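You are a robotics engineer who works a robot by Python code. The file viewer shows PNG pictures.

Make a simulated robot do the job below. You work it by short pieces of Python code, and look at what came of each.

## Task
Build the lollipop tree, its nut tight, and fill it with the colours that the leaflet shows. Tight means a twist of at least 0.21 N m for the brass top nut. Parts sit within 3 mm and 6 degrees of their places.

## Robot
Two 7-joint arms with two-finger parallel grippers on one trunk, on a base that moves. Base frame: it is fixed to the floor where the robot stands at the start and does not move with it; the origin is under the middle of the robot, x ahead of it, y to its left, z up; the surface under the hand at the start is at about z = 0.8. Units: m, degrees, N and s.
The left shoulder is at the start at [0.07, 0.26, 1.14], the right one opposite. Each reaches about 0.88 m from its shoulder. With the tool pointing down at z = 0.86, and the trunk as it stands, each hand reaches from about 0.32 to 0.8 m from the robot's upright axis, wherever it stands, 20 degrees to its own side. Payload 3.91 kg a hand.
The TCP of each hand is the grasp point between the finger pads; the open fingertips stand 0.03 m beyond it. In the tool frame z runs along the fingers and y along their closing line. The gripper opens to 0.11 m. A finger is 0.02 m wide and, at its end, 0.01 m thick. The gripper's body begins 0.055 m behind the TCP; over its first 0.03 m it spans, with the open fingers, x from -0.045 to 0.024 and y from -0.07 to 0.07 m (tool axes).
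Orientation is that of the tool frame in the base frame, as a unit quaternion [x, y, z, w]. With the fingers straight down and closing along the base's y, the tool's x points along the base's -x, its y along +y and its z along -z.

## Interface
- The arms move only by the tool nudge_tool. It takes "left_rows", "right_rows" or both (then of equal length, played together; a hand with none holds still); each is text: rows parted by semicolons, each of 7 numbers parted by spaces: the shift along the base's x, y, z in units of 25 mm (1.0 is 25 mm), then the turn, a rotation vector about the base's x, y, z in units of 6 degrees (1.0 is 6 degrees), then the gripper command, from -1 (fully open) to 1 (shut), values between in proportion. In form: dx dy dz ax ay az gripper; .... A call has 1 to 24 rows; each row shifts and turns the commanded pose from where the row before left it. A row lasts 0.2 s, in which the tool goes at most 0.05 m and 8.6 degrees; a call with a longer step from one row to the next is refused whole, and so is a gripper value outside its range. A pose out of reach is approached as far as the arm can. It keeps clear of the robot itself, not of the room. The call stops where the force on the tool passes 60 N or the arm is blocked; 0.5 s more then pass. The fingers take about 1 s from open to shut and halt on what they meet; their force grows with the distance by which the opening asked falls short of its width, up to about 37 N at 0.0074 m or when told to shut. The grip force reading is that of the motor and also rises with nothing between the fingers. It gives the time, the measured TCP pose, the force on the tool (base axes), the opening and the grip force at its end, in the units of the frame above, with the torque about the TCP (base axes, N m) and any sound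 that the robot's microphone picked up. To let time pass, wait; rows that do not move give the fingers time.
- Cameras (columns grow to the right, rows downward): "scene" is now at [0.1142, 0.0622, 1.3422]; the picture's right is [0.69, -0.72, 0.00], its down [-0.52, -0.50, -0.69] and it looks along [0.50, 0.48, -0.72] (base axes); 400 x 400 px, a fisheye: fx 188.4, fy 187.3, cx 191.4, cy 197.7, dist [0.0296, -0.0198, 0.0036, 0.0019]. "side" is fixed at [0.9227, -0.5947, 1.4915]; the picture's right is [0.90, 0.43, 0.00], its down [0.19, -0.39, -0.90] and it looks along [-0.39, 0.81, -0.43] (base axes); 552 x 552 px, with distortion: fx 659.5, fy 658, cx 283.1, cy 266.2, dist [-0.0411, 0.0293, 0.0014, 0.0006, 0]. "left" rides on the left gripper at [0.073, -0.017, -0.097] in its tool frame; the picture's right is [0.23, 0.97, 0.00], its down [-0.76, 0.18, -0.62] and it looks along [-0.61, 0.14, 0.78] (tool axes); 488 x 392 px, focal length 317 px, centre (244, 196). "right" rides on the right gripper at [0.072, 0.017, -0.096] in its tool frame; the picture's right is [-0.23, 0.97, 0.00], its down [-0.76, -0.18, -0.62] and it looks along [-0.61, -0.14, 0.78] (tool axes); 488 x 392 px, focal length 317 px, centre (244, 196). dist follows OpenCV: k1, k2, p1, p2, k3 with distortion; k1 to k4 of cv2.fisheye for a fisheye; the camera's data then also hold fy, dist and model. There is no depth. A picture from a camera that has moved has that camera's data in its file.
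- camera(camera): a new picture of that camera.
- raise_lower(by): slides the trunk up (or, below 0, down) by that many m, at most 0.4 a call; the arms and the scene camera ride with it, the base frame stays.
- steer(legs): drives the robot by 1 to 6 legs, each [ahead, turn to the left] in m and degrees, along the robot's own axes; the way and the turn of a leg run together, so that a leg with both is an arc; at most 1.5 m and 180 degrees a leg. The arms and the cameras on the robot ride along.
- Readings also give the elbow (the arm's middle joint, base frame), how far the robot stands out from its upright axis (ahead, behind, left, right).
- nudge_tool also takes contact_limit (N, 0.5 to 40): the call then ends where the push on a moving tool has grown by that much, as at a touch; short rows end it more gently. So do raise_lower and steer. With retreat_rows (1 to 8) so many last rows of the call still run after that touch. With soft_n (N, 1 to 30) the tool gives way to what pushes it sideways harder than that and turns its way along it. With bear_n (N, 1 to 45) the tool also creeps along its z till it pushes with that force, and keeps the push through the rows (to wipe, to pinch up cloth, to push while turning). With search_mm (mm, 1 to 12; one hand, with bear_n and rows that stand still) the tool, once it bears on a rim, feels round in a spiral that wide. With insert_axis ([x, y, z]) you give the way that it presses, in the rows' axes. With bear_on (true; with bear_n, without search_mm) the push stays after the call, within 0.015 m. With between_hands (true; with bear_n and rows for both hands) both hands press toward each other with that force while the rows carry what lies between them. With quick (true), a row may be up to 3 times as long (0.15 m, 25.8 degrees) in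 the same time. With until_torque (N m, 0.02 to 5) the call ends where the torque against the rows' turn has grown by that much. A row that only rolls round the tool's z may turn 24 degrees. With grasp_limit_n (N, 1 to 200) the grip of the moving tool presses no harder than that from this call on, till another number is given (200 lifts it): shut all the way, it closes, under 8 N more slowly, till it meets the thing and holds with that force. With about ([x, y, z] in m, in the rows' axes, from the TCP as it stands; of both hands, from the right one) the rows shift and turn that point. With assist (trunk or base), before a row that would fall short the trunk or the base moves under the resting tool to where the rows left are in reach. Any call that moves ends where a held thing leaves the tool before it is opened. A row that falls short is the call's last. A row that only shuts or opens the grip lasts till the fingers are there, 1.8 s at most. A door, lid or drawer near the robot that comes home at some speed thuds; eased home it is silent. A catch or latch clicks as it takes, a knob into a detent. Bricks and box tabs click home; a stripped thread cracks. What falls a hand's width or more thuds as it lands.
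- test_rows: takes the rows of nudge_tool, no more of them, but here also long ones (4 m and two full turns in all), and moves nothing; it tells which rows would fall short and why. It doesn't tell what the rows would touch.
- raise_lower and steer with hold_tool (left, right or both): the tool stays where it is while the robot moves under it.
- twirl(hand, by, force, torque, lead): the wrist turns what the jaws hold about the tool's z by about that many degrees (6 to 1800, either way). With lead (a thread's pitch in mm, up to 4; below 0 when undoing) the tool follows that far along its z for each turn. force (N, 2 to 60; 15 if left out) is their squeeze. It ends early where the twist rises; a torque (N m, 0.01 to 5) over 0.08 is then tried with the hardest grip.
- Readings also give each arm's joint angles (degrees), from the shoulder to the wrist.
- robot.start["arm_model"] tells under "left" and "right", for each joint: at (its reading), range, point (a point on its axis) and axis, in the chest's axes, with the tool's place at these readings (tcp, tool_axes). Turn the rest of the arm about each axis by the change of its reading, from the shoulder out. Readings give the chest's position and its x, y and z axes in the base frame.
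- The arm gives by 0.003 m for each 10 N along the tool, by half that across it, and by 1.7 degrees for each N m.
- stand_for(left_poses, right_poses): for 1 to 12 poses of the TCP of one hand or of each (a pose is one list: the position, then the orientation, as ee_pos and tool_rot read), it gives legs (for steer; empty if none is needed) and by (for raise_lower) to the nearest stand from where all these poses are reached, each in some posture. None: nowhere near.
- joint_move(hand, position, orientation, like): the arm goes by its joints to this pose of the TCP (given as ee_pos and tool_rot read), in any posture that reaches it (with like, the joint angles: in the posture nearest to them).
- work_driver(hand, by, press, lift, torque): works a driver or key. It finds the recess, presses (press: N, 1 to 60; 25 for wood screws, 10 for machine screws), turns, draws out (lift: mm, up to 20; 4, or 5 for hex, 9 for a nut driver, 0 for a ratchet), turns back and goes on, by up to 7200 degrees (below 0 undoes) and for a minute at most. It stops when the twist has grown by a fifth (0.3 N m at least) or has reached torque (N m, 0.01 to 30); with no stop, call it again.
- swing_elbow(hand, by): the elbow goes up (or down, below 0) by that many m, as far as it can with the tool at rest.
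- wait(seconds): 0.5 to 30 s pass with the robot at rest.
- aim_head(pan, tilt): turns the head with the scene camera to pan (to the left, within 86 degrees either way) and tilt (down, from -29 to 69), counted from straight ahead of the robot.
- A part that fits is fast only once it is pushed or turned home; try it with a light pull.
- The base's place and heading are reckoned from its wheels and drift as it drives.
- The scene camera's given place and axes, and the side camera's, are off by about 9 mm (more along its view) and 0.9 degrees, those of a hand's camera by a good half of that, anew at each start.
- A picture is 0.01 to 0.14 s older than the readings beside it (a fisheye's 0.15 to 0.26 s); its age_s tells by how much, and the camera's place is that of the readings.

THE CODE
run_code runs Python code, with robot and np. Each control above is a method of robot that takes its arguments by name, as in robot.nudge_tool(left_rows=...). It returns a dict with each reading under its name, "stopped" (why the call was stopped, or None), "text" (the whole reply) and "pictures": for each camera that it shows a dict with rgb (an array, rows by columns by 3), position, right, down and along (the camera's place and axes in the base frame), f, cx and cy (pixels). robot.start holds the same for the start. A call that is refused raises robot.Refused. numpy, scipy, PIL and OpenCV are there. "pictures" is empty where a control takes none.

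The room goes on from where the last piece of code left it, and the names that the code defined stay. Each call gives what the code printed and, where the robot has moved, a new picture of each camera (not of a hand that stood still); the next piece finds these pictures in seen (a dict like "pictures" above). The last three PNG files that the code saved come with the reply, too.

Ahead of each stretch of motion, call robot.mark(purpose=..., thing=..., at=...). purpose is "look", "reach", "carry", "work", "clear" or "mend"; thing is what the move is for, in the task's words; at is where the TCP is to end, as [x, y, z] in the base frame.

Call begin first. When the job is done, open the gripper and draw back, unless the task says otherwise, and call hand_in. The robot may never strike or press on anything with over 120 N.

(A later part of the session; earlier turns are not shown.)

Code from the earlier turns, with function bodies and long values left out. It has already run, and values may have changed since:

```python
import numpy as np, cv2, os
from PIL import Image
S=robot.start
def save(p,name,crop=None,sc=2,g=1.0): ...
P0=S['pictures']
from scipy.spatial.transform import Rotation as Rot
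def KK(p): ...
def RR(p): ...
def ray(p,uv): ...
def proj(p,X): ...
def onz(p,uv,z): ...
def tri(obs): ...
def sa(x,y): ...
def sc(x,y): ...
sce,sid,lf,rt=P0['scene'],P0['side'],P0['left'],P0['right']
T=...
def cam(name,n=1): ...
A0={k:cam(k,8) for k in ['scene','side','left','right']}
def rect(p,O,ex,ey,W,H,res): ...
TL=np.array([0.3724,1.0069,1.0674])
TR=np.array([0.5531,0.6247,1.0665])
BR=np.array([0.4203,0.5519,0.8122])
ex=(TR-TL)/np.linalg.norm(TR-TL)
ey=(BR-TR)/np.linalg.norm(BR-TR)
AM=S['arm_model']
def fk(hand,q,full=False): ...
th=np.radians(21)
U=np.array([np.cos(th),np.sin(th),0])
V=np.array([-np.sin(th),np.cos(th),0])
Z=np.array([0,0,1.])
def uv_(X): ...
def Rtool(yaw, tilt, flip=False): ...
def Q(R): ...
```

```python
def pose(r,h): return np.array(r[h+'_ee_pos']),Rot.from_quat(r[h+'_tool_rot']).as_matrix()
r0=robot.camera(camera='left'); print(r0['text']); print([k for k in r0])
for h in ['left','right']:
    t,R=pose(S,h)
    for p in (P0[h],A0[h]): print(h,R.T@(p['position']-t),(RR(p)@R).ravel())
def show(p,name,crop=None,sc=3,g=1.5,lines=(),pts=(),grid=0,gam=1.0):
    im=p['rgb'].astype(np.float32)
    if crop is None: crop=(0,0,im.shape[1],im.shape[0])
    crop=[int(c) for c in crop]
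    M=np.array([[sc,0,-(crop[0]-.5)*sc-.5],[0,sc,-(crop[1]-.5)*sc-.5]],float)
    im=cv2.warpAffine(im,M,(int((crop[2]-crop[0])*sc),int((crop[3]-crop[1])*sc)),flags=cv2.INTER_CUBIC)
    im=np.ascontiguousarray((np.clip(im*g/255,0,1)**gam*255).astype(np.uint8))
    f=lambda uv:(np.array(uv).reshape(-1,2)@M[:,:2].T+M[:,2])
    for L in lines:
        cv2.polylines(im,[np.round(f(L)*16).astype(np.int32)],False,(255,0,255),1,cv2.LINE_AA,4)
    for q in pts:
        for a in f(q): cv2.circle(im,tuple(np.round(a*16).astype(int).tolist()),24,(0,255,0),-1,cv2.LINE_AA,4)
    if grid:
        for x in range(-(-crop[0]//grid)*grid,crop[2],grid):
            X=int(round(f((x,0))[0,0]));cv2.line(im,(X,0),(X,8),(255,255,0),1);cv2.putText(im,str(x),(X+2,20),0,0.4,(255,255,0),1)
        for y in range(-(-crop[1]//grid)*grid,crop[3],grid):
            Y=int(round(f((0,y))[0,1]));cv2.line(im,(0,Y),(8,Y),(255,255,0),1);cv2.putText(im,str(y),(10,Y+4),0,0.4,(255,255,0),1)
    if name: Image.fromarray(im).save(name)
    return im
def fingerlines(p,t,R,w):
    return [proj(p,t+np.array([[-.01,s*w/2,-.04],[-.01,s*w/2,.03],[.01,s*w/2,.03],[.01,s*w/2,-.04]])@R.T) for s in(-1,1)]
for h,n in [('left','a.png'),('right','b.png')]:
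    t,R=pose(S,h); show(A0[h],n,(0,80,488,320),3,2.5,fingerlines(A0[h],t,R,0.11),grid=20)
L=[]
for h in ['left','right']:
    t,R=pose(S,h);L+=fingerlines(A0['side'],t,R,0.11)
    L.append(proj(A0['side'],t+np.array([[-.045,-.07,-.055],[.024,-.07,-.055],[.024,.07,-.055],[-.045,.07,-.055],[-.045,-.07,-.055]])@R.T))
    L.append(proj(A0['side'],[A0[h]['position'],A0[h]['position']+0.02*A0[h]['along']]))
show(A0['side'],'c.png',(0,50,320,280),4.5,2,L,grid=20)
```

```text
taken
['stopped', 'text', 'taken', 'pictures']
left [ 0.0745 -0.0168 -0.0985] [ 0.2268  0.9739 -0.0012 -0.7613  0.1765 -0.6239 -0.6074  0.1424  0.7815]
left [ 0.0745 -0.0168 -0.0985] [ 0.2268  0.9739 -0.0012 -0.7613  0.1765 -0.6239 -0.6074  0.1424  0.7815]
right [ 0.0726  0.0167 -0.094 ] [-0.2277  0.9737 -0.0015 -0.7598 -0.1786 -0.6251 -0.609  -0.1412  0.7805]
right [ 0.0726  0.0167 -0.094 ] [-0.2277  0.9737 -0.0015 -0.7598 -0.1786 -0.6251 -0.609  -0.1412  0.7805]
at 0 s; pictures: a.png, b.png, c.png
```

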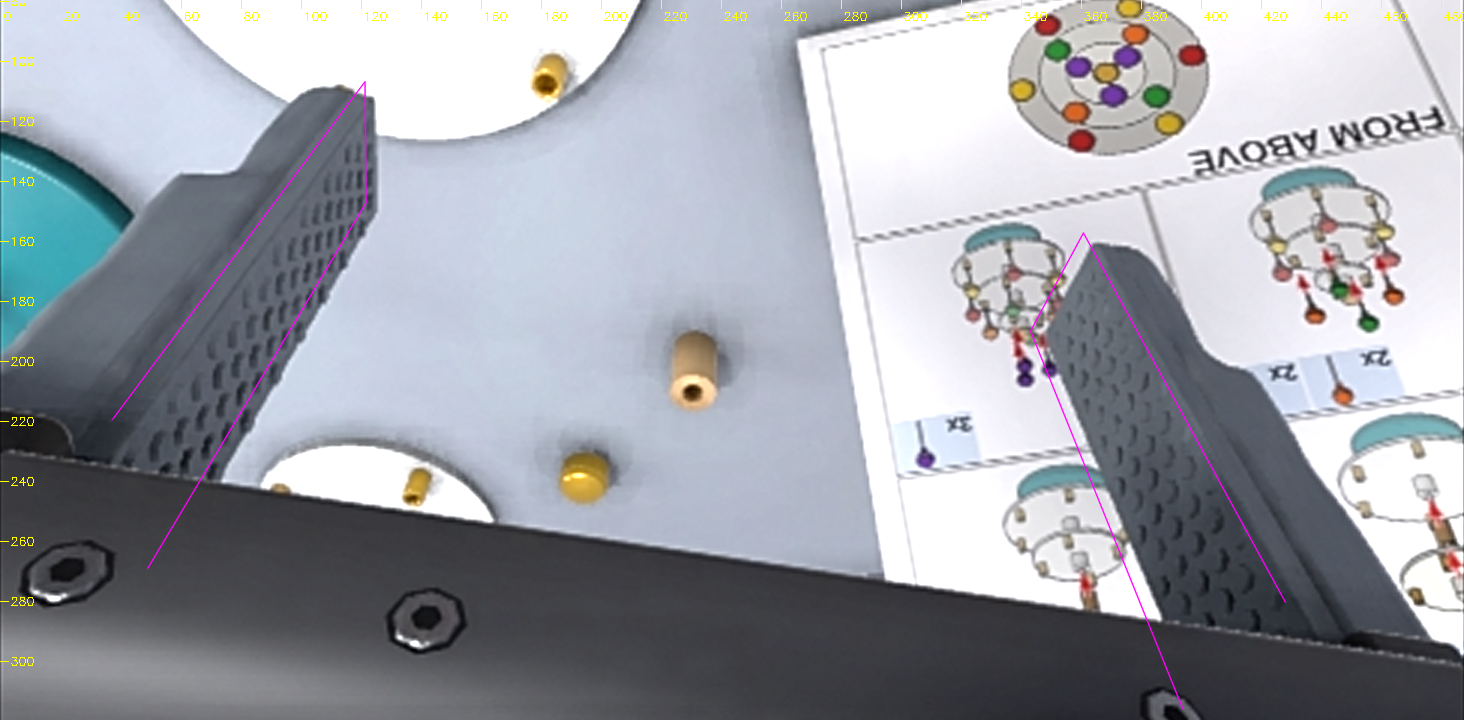

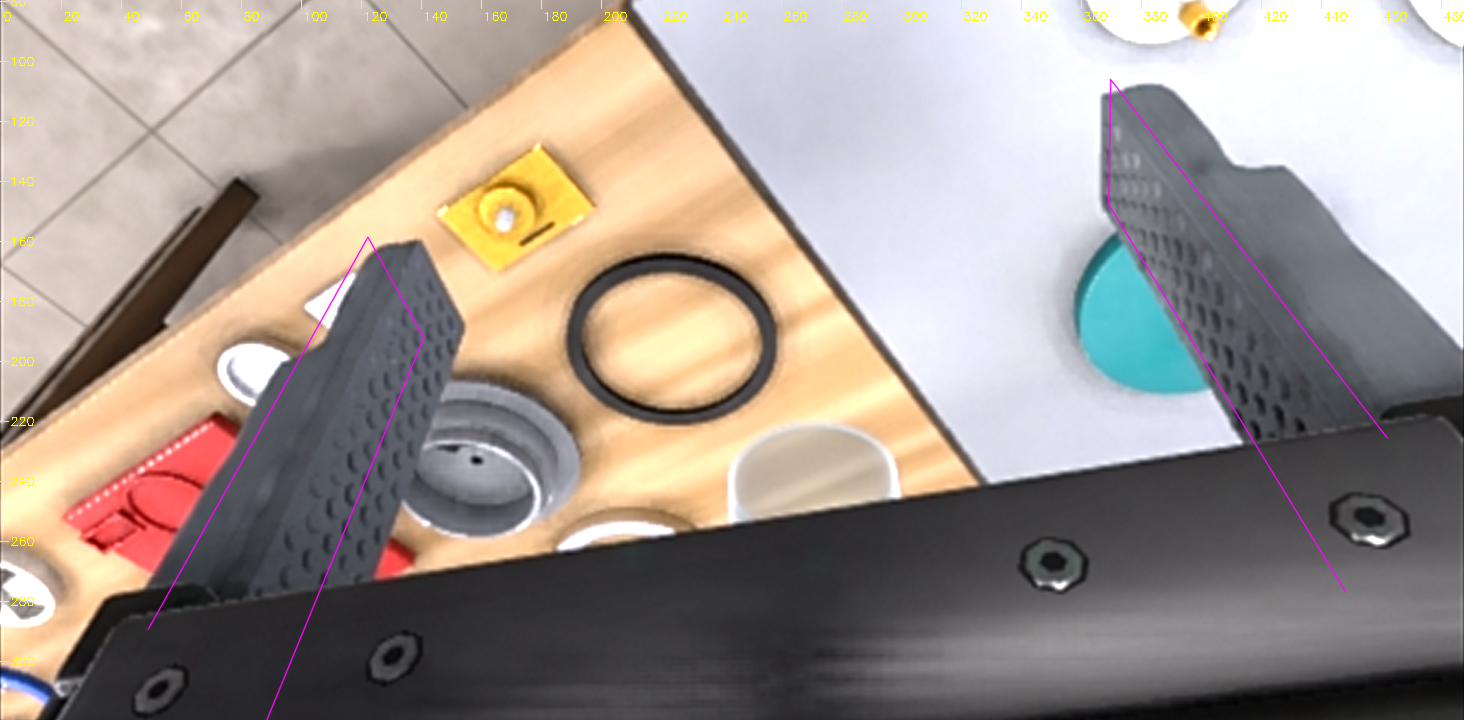

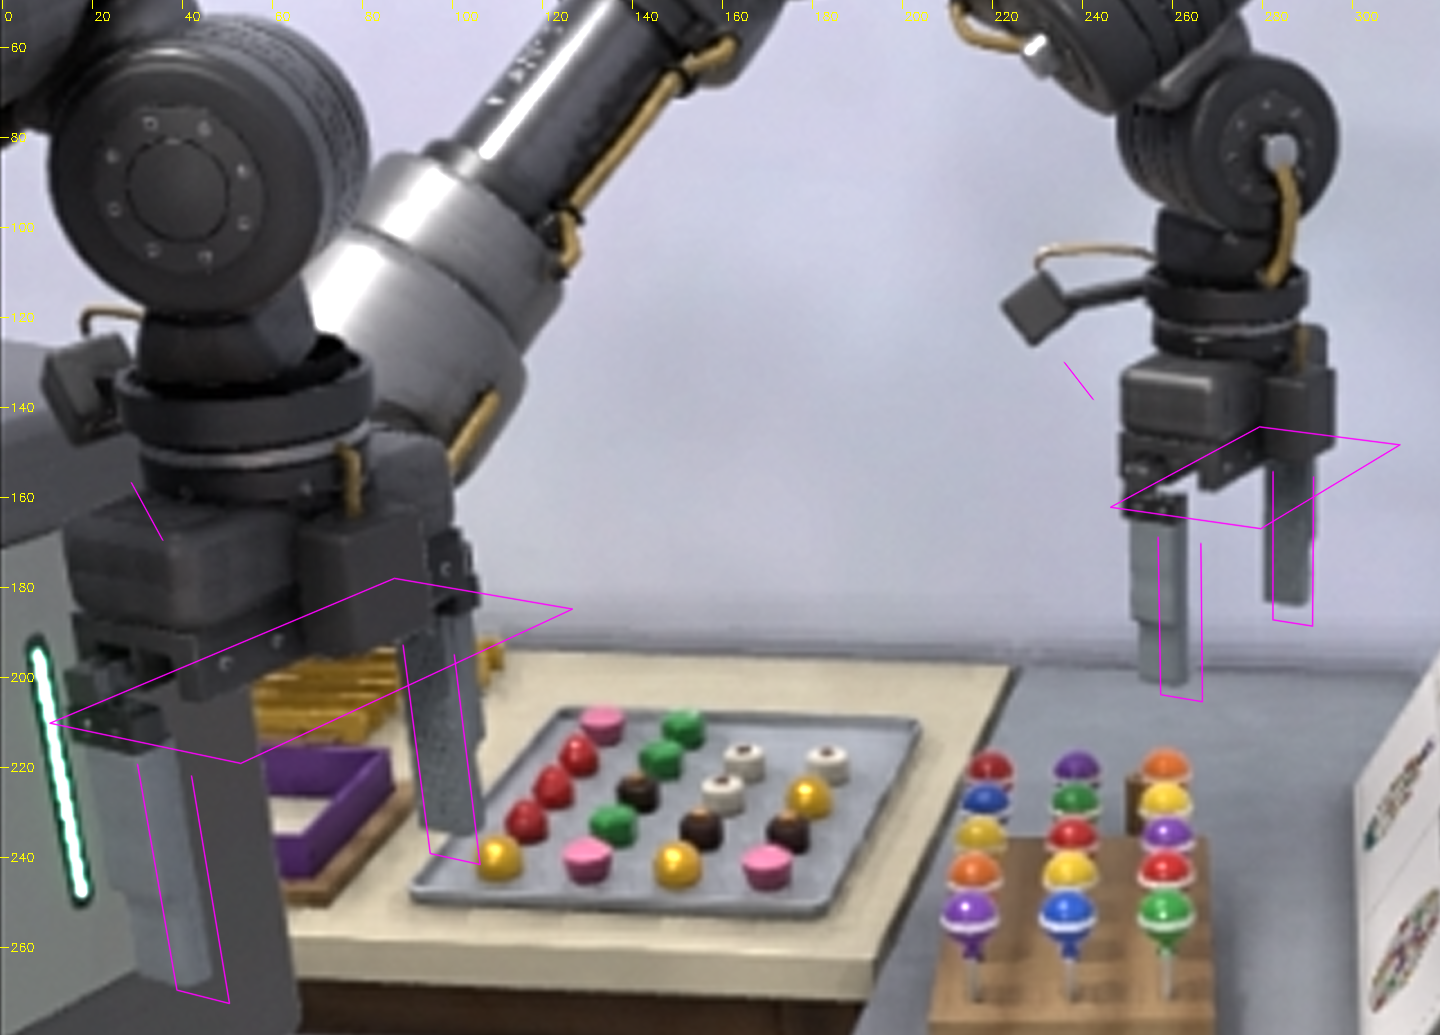

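```python
from scipy.spatial.transform import Slerp
from scipy.interpolate import PchipInterpolator
def W(u,v,z): return u*U+v*V+z*Z
ST={'r':S}; GR={'left':-1.0,'right':-1.0}
def cur(h='left'): return pose(ST['r'],h)
def gw(w): return float(np.clip(1-2*w/0.11,-1,1))
def plan(wps,h='left',step=0.04,ang=7.0,start=None,nmin=2,ease=True):
    # wps: list of (pos,R or None,grip or None); smooth path through them
    t,R=start if start is not None else cur(h)
    Ps=[t];Rs=[R];Gs=[GR[h]]
    for w in wps:
        Ps.append(np.array(w[0],float));Rs.append(Rs[-1] if len(w)<2 or w[1] is None else w[1]);Gs.append(Gs[-1] if len(w)<3 or w[2] is None else w[2])
    Ps=np.array(Ps);Rs=Rot.from_matrix(np.array(Rs))
    d=[max(np.linalg.norm(Ps[i+1]-Ps[i])/step,np.degrees((Rs[i+1]*Rs[i].inv()).magnitude())/ang,0.05) for i in range(len(Ps)-1)]
    s=np.r_[0,np.cumsum(d)];f=PchipInterpolator(s,Ps);sl=Slerp(s,Rs)
    n=max(nmin,int(np.ceil(s[-1]))+(1 if ease else 0))
    while True:
        w=np.ones(n)
        if ease and n>=4: w[0]=0.55;w[-1]=0.35;w[-2]=0.8
        ss=np.minimum(np.r_[0,np.cumsum(w)]/w.sum()*s[-1],s[-1])
        X=f(ss);RRs=sl(ss);G=np.interp(ss,s,Gs)
        dX=np.diff(X,axis=0);dR=(RRs[1:]*RRs[:-1].inv()).as_rotvec(degrees=True)
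        if np.linalg.norm(dX,axis=1).max()<0.049 and np.linalg.norm(dR,axis=1).max()<8.4: break
        n+=1
    return np.c_[dX/0.025,dR/6,G[1:]],X,RRs
def txt(rows): return '; '.join(' '.join('%.4f'%x for x in r) for r in rows)
def brief(r,h='left'):
    t,R=pose(r,h)
    print('t=%.1f'%r['clock'],h,'stop:',r['stopped'],'pos',t,'uv',uv_(t)[:2],'F',r[h+'_contact_force'],'T',r[h+'_ft_torque'],'w',r[h+'_grip_width'],'gf',r[h+'_finger_force'],'q',r[h+'_joint angles'],'el',r[h+'_elbow'],'chest',r['chest position'])
    ex=[l for l in r['text'].split('\n') if not any(l.startswith(k) for k in ['clock','left_','right_','trunk','robot x','stands','chest','head pan'])]
    if ex: print('   ',ex)
def rows(rw,h='left',**kw):
    rw=np.atleast_2d(rw)
    for i in range(0,len(rw),24):
        r=robot.nudge_tool(**{h+'_rows':txt(rw[i:i+24])},**kw);ST['r']=r;GR[h]=float(rw[i:i+24][-1,6])
        if r['stopped']: break
    brief(r,h);return r
def go(wps,h='left',step=0.04,ang=7.0,nmin=2,ease=True,**kw):
    rw,X,Rs=plan(wps,h,step,ang,None,nmin,ease);r=rows(rw,h,**kw)
    t,R=cur(h);print('    err mm',(t-X[-1])*1000,'deg',(Rot.from_matrix(R)*Rs[-1].inv()).as_rotvec(degrees=True));return r
def test(wps,h='left'):
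    t,R=cur(h);rw=[]
    for w in wps:
        R2=R if len(w)<2 or w[1] is None else w[1]
        rw.append(np.r_[(w[0]-t)/0.025,Rot.from_matrix(R2@R.T).as_rotvec(degrees=True)/6,GR[h]]);t,R=np.array(w[0]),R2
    print(robot.test_rows(**{h+'_rows':txt(rw)})['text'])
def mark(p,thing,at): robot.mark(purpose=p,thing=thing,at=[round(float(x),4) for x in at])
sp3=onz(sid,(253.5+3,223+4),0.835);print(sp3,uv_(sp3))
print(uv_(onz(sid,(258+3,220.5+4),0.88)),uv_(onz(sid,(258.3+3,253+4),0.88)))
Rv=Rtool(15,38)
pv=W(0.40,0.66,1.09)
g3=W(0.44,0.73,0.85);R3=Rtool(15,45)
rod=np.array([0.60,0.22,1.025]);Rr=Rtool(5,45)
test([(pv,Rv),(g3-0.08*R3[:,2]+[0,0,0.02],R3),(g3,R3),(g3+[0,0,0.12],R3),(W(0.47,0.35,1.08),Rr),(rod+[0,0,0.06],Rr),(rod-[0,0,0.17],Rr)])
```

```text
[0.1633 0.8188 0.835 ] [0.4459 0.7059 0.835 ]
[0.4689 0.6139 0.88  ] [0.4911 0.4241 0.88  ]
left hand would fall short: row 5, 6, 7 (row 5: joint 4 at its end (1 is at the shoulder); short by 0.047 m and 1.0 degrees; another posture of the arm reaches the last pose; with assist the robot looks for a place from which the rows are in reach)
at 0 s; pictures: scene, side
```

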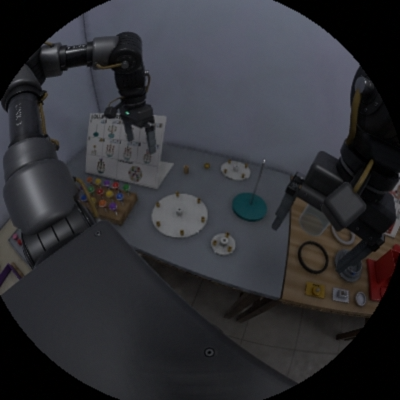

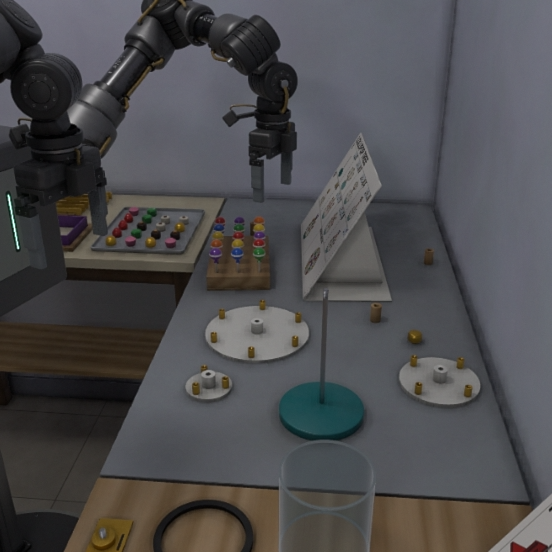

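```python
g3=W(0.44,0.706,0.85)
test([(pv,Rv),(g3-0.08*R3[:,2]+[0,0,0.02],R3),(g3,R3),(g3+[0,0,0.12],R3),(W(0.58,0.50,1.04),Rtool(5,45)),(W(0.63,0.25,1.08),Rtool(0,45)),(rod+[0,0,0.06],Rtool(0,45)),(rod-[0,0,0.17],Rtool(0,45))])
def campred(t,R,h='left'):
    t0,R0=pose(S,h);p=P0[h];Rc=RR(p)@R0@R.T
    return dict(position=t+R@R0.T@(p['position']-t0),right=Rc[0],down=Rc[1],along=Rc[2],f=p['f'],cx=p['cx'],cy=p['cy'])
BL=np.array([0.2333,0.9461,0.8027])
for pv,Rv in [(W(0.40,0.66,1.09),Rtool(15,38)),(W(0.44,0.64,1.05),Rtool(10,45)),(W(0.42,0.66,1.07),Rtool(5,45))]:
    c=campred(pv,Rv);print(uv_(c['position']),proj(c,[TL,TR,BR,BL,sp3]).round().tolist())
```

```text
every row is in reach
[0.2796 0.6558 1.1217] [[334.0, 248.0], [36.0, 205.0], [10.0, -39.0], [393.0, -2.0], [348.0, -116.0]]
[0.3167 0.6468 1.0669] [[384.0, 259.0], [63.0, 206.0], [13.0, -63.0], [484.0, -50.0], [448.0, -219.0]]
[0.2978 0.6776 1.0869] [[388.0, 243.0], [89.0, 197.0], [43.0, -42.0], [469.0, -64.0], [399.0, -210.0]]
at 0 s; pictures: scene, side
```

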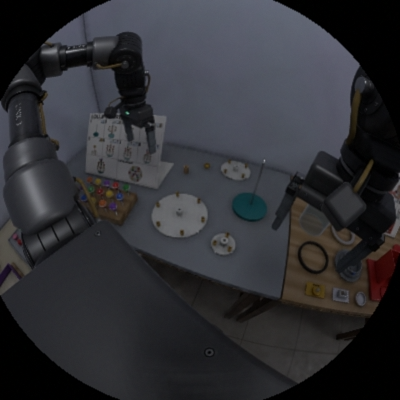

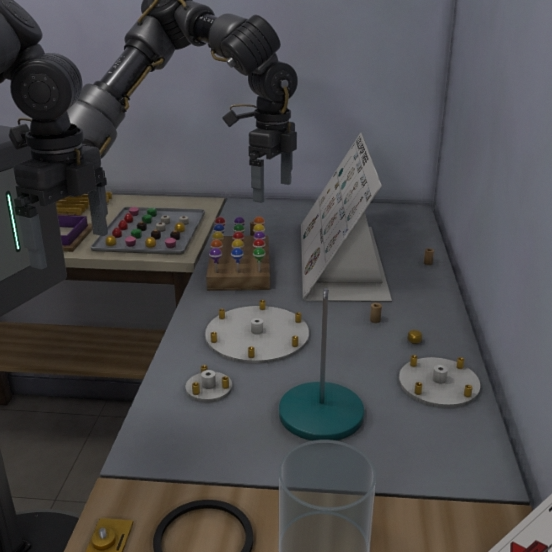

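```python
R3=Rtool(2,45);pv=W(0.42,0.67,1.05)
test([(pv,R3),(g3-0.07*R3[:,2]+[0,0,0.0],R3),(g3,R3),(g3+[0,0,0.12],R3),(W(0.58,0.50,1.04),R3),(W(0.63,0.25,1.08),R3),(rod+[0,0,0.06],R3),(rod-[0,0,0.17],R3)])
DB=[]
def snap(names,n=4,tag=''):
    out={}
    for k in names:
        p=cam(k,n);p['name']=k;p['tag']=tag;p['r']={a:b for a,b in ST['r'].items() if a!='pictures'};p['id']=len(DB);DB.append(p);out[k]=p
    print('ids',{k:p['id'] for k,p in out.items()});return out
for k in ['scene','side','left','right']:
    p=A0[k];p['name']=k;p['tag']='start';p['r']={a:b for a,b in S.items() if a!='pictures'};p['id']=len(DB);DB.append(p)
mark('look','leaflet',pv)
r=go([(pv,R3,-1)])
A1=snap(['left','side','scene'],6,'leaflet')
save(A1['left']['rgb'][::-1,::-1],'a.png',None,3,2)
save(rect(A1['left'],TL-0.01*ex-0.03*ey,ex,ey,0.45,0.33,0.0003),'b.png',sc=1,g=2)
```

```text
left hand would fall short: row 7, 8 (row 7: joint 5, 7 at its end (1 is at the shoulder); short by 0.012 m and 0.0 degrees; another posture of the arm reaches the last pose; with assist the robot looks for a place from which the rows are in reach)
t=2.6 left stop: None pos [0.1493 0.7769 1.0519] uv [0.4178 0.6718] F [0.3, -0.1, -0.5] T [0.04, 0.01, -0.01] w 0.11 gf 0.1 q [70.9, 135.5, -74.5, 90.6, -49.2, 38.2, 68.2] el [-0.16, 0.5507, 1.229] chest [0.0004, 0.0017, 1.1397]
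    ["left joints allow a turn about the tool's z of: [290.0, -110.0]"]
    err mm [-2.6973  0.8866  1.9   ] deg [ 0.1696  0.0806 -0.3166]
ids {'left': 4, 'side': 5, 'scene': 6}
at 3 s; pictures: scene, left, side, a.png, b.png
```

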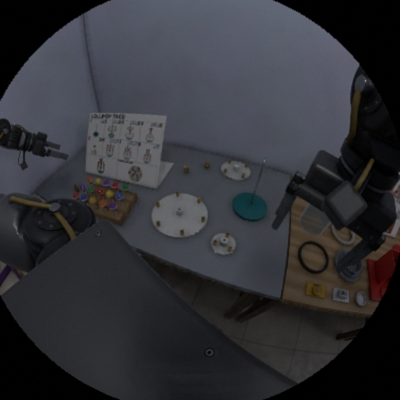

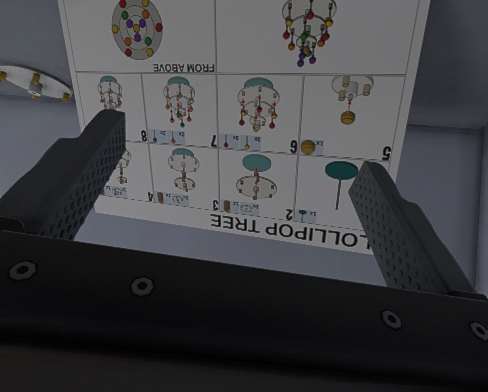

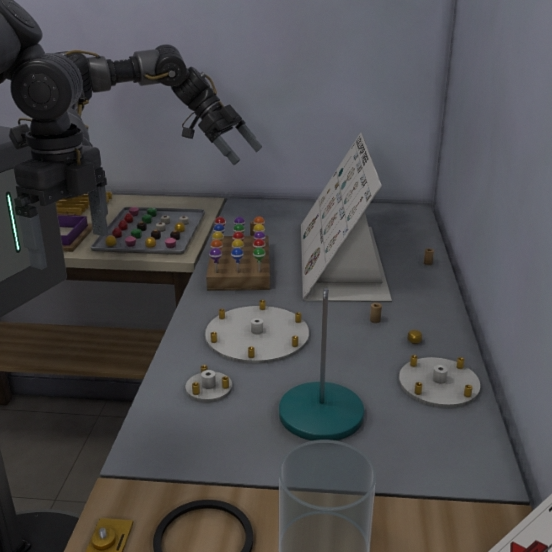

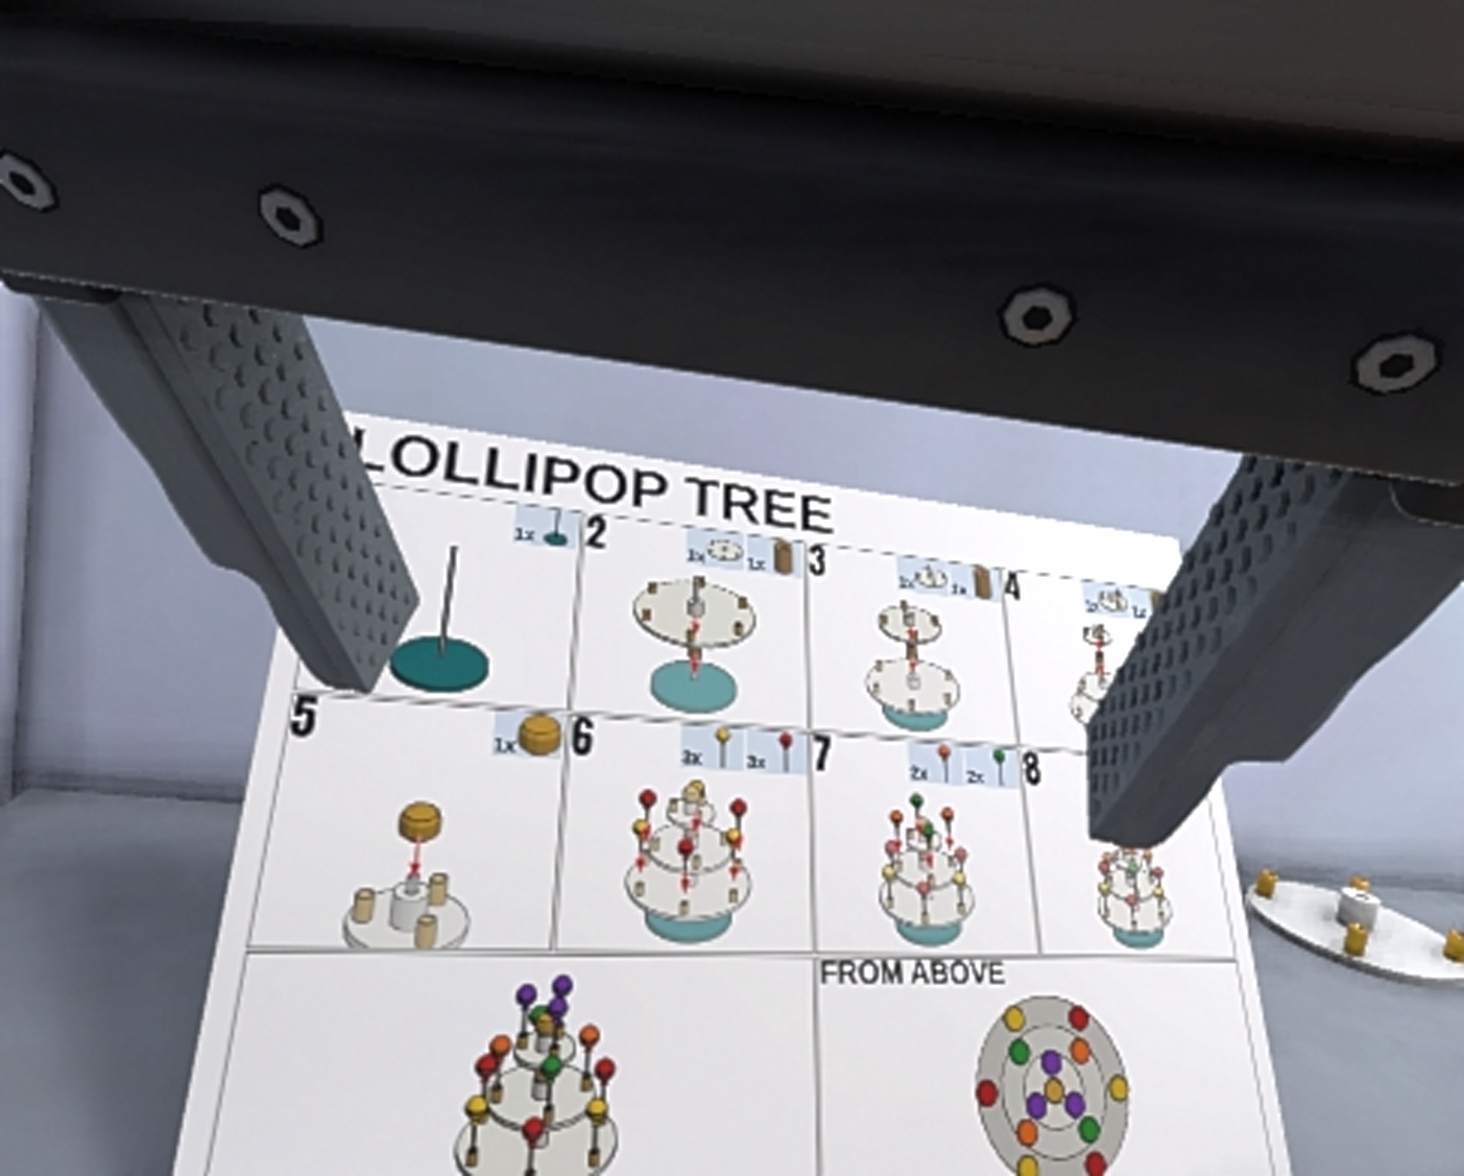

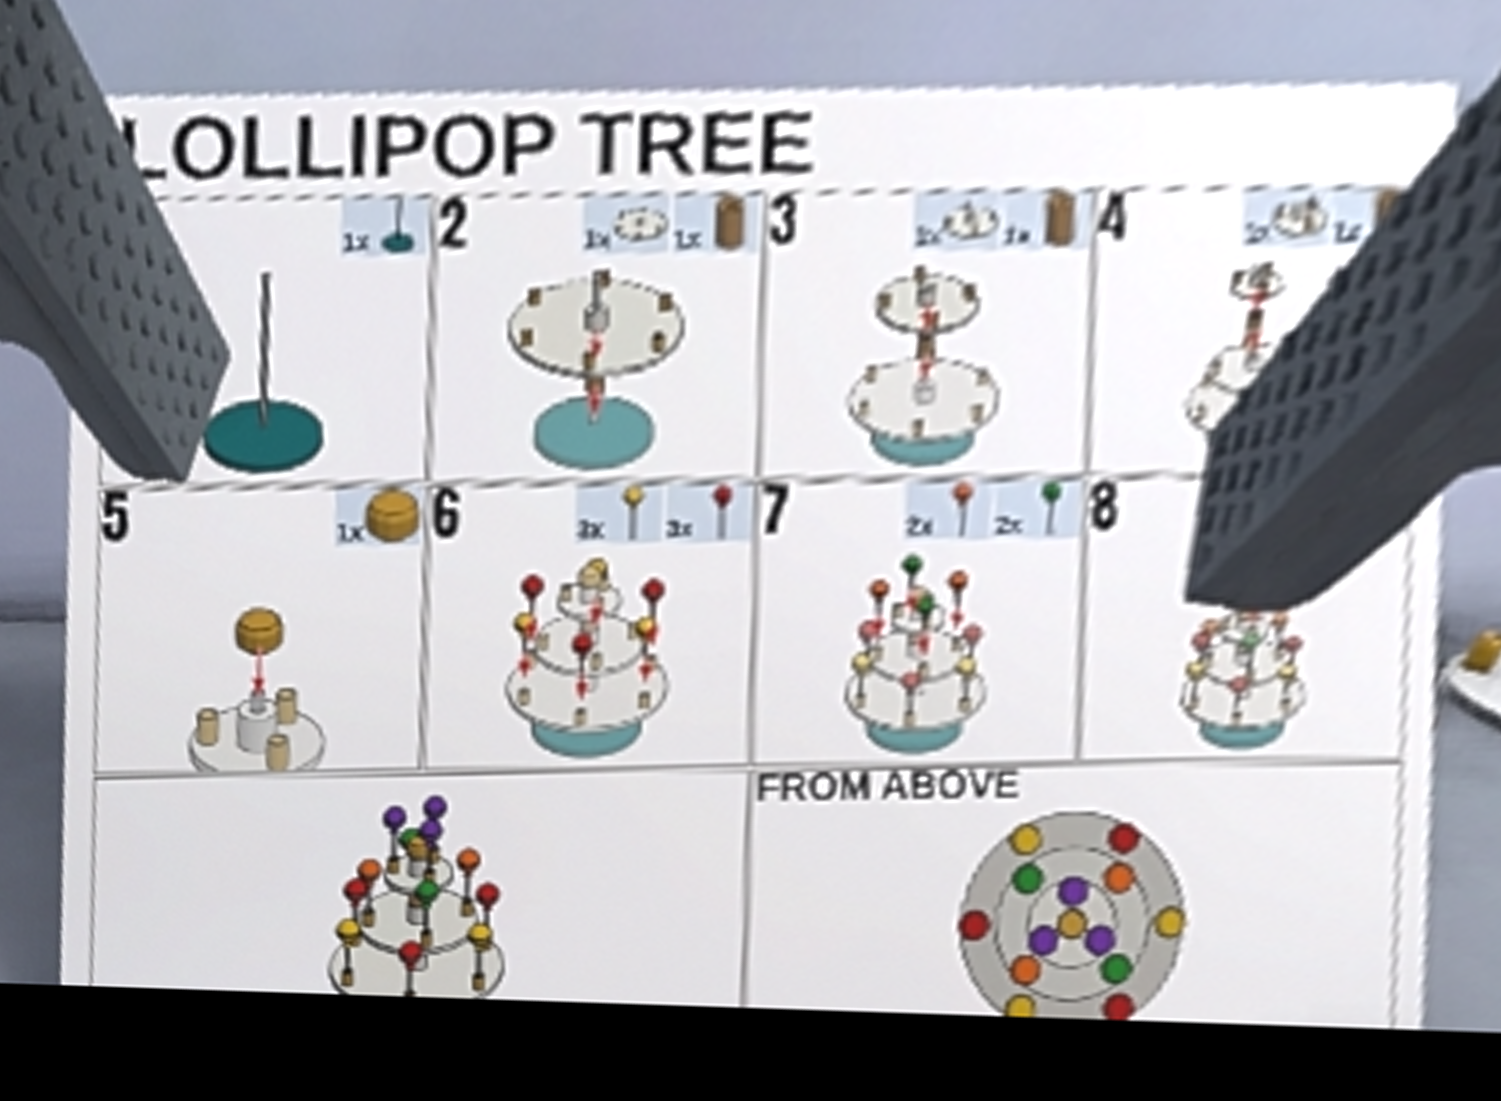

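```python
show(DB[6],'a.png',(60,160,150,230),14,2.2,grid=5)
show(DB[5],'b.png',(195,205,285,295),12,1.6,grid=5)
show(DB[6],'c.png',(140,150,280,265),10,1.6,grid=5)
```

```text
at 3 s; pictures: a.png, b.png, c.png
```

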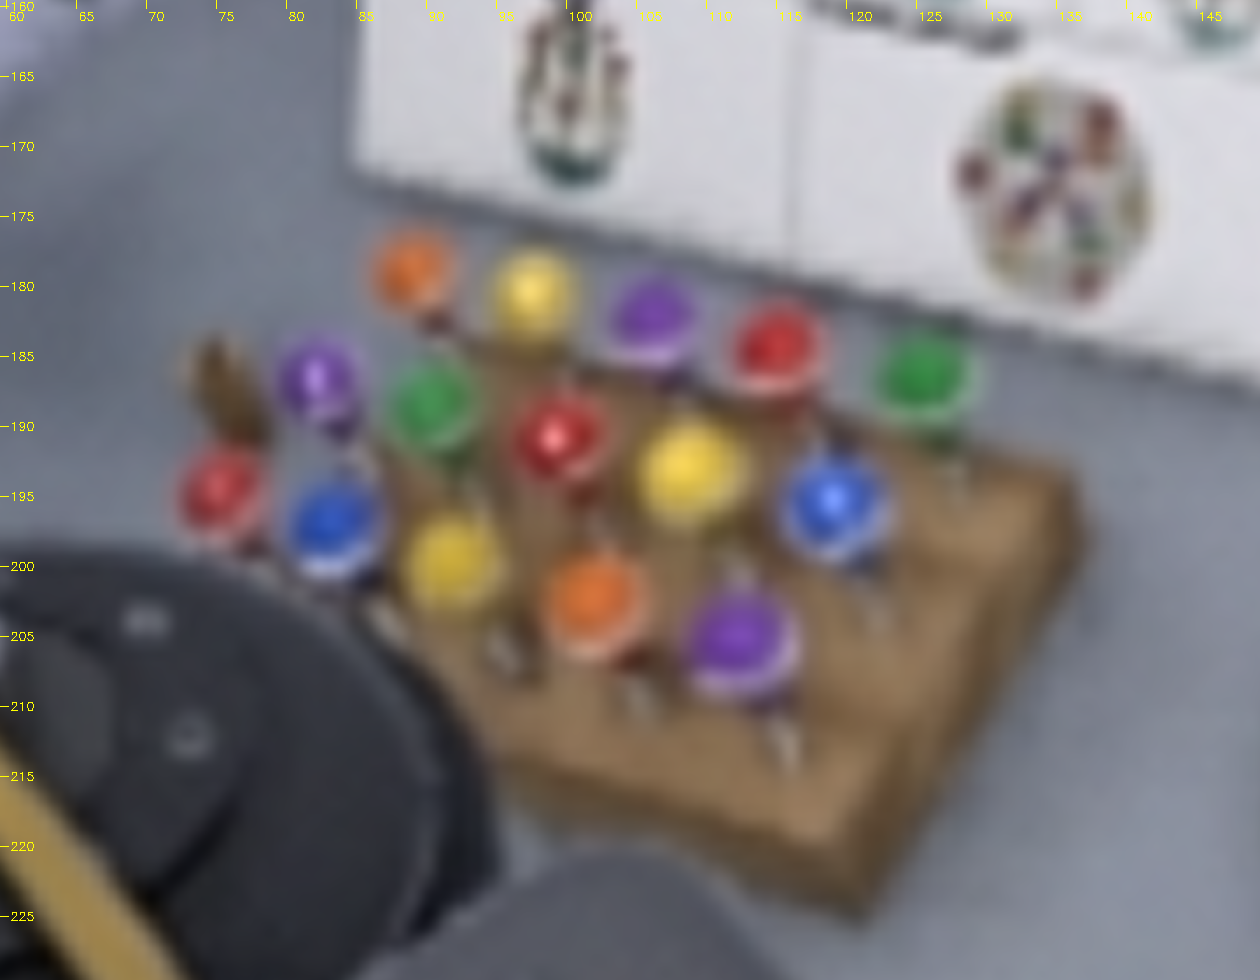

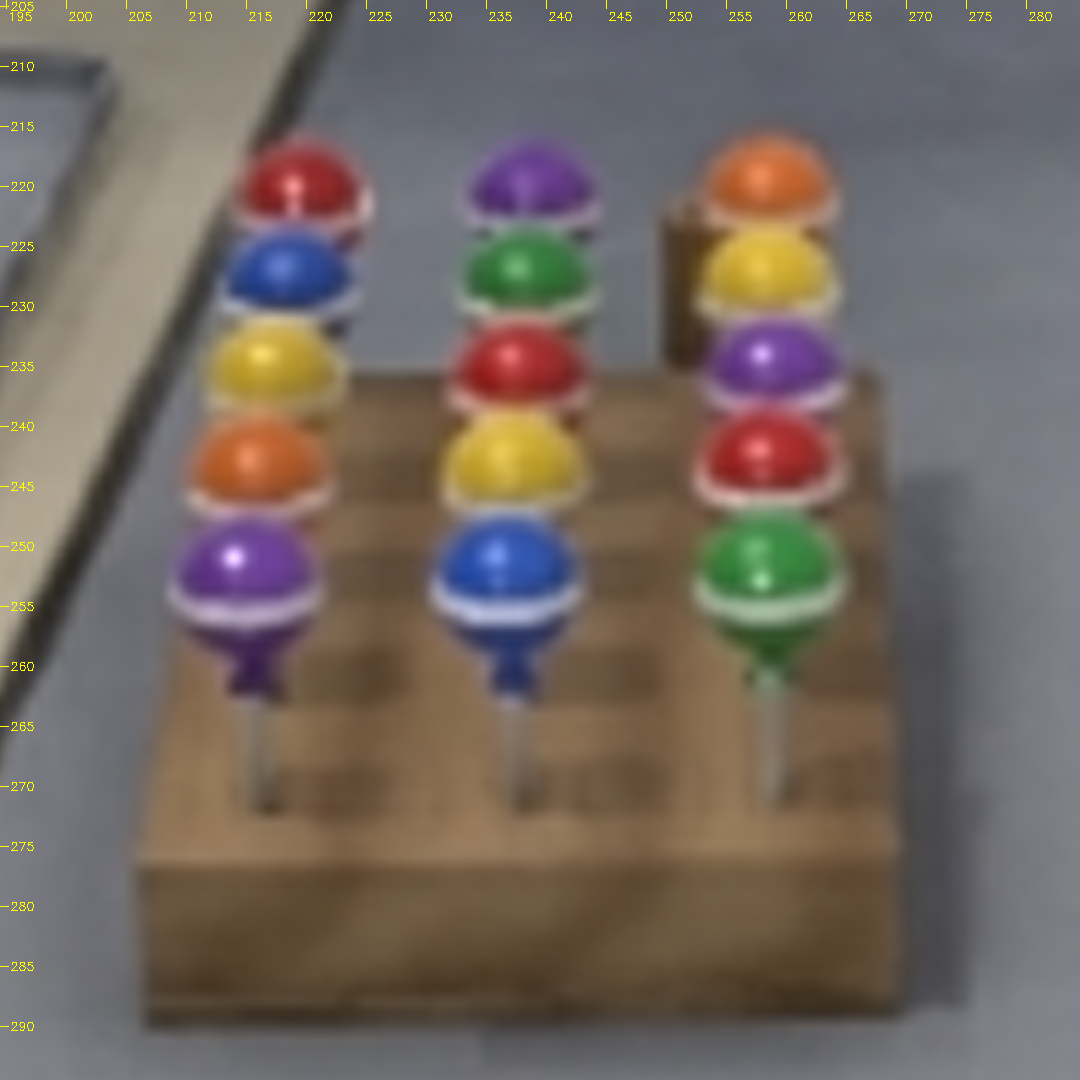

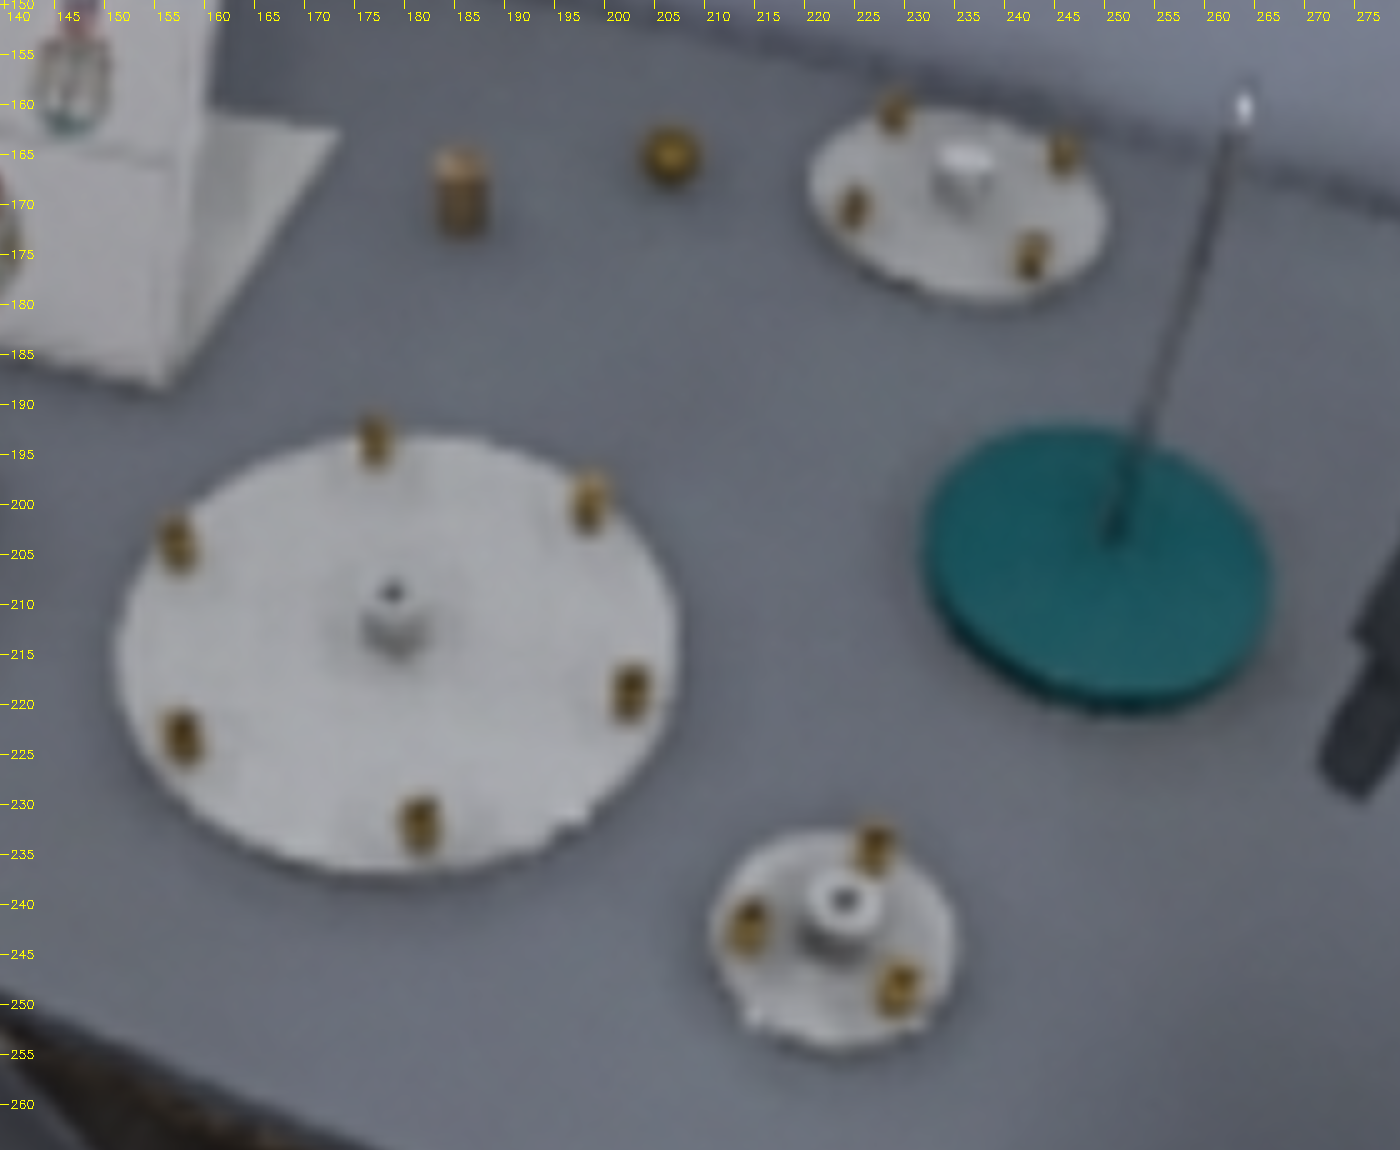

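```python
show(DB[5],'a.png',(180,280,490,445),5,1.4,grid=10)
a=show(DB[2],None,(20,0,280,260),4,1.8,grid=10);b=show(DB[3],None,(350,0,488,260),4,1.5,grid=10)
Image.fromarray(np.hstack([a,b])).save('b.png')
t,R=pose(DB[5]['r'],'left')
a=show(DB[5],None,(180,90,280,180),8,1.8,grid=10,lines=fingerlines(DB[5],t,R,.11));b=show(DB[6],None,(0,100,90,190),8,2.5,grid=10,lines=fingerlines(DB[6],t,R,.11))
Image.fromarray(np.hstack([a,b])).save('c.png')
```

```text
at 3 s; pictures: a.png, b.png, c.png
```

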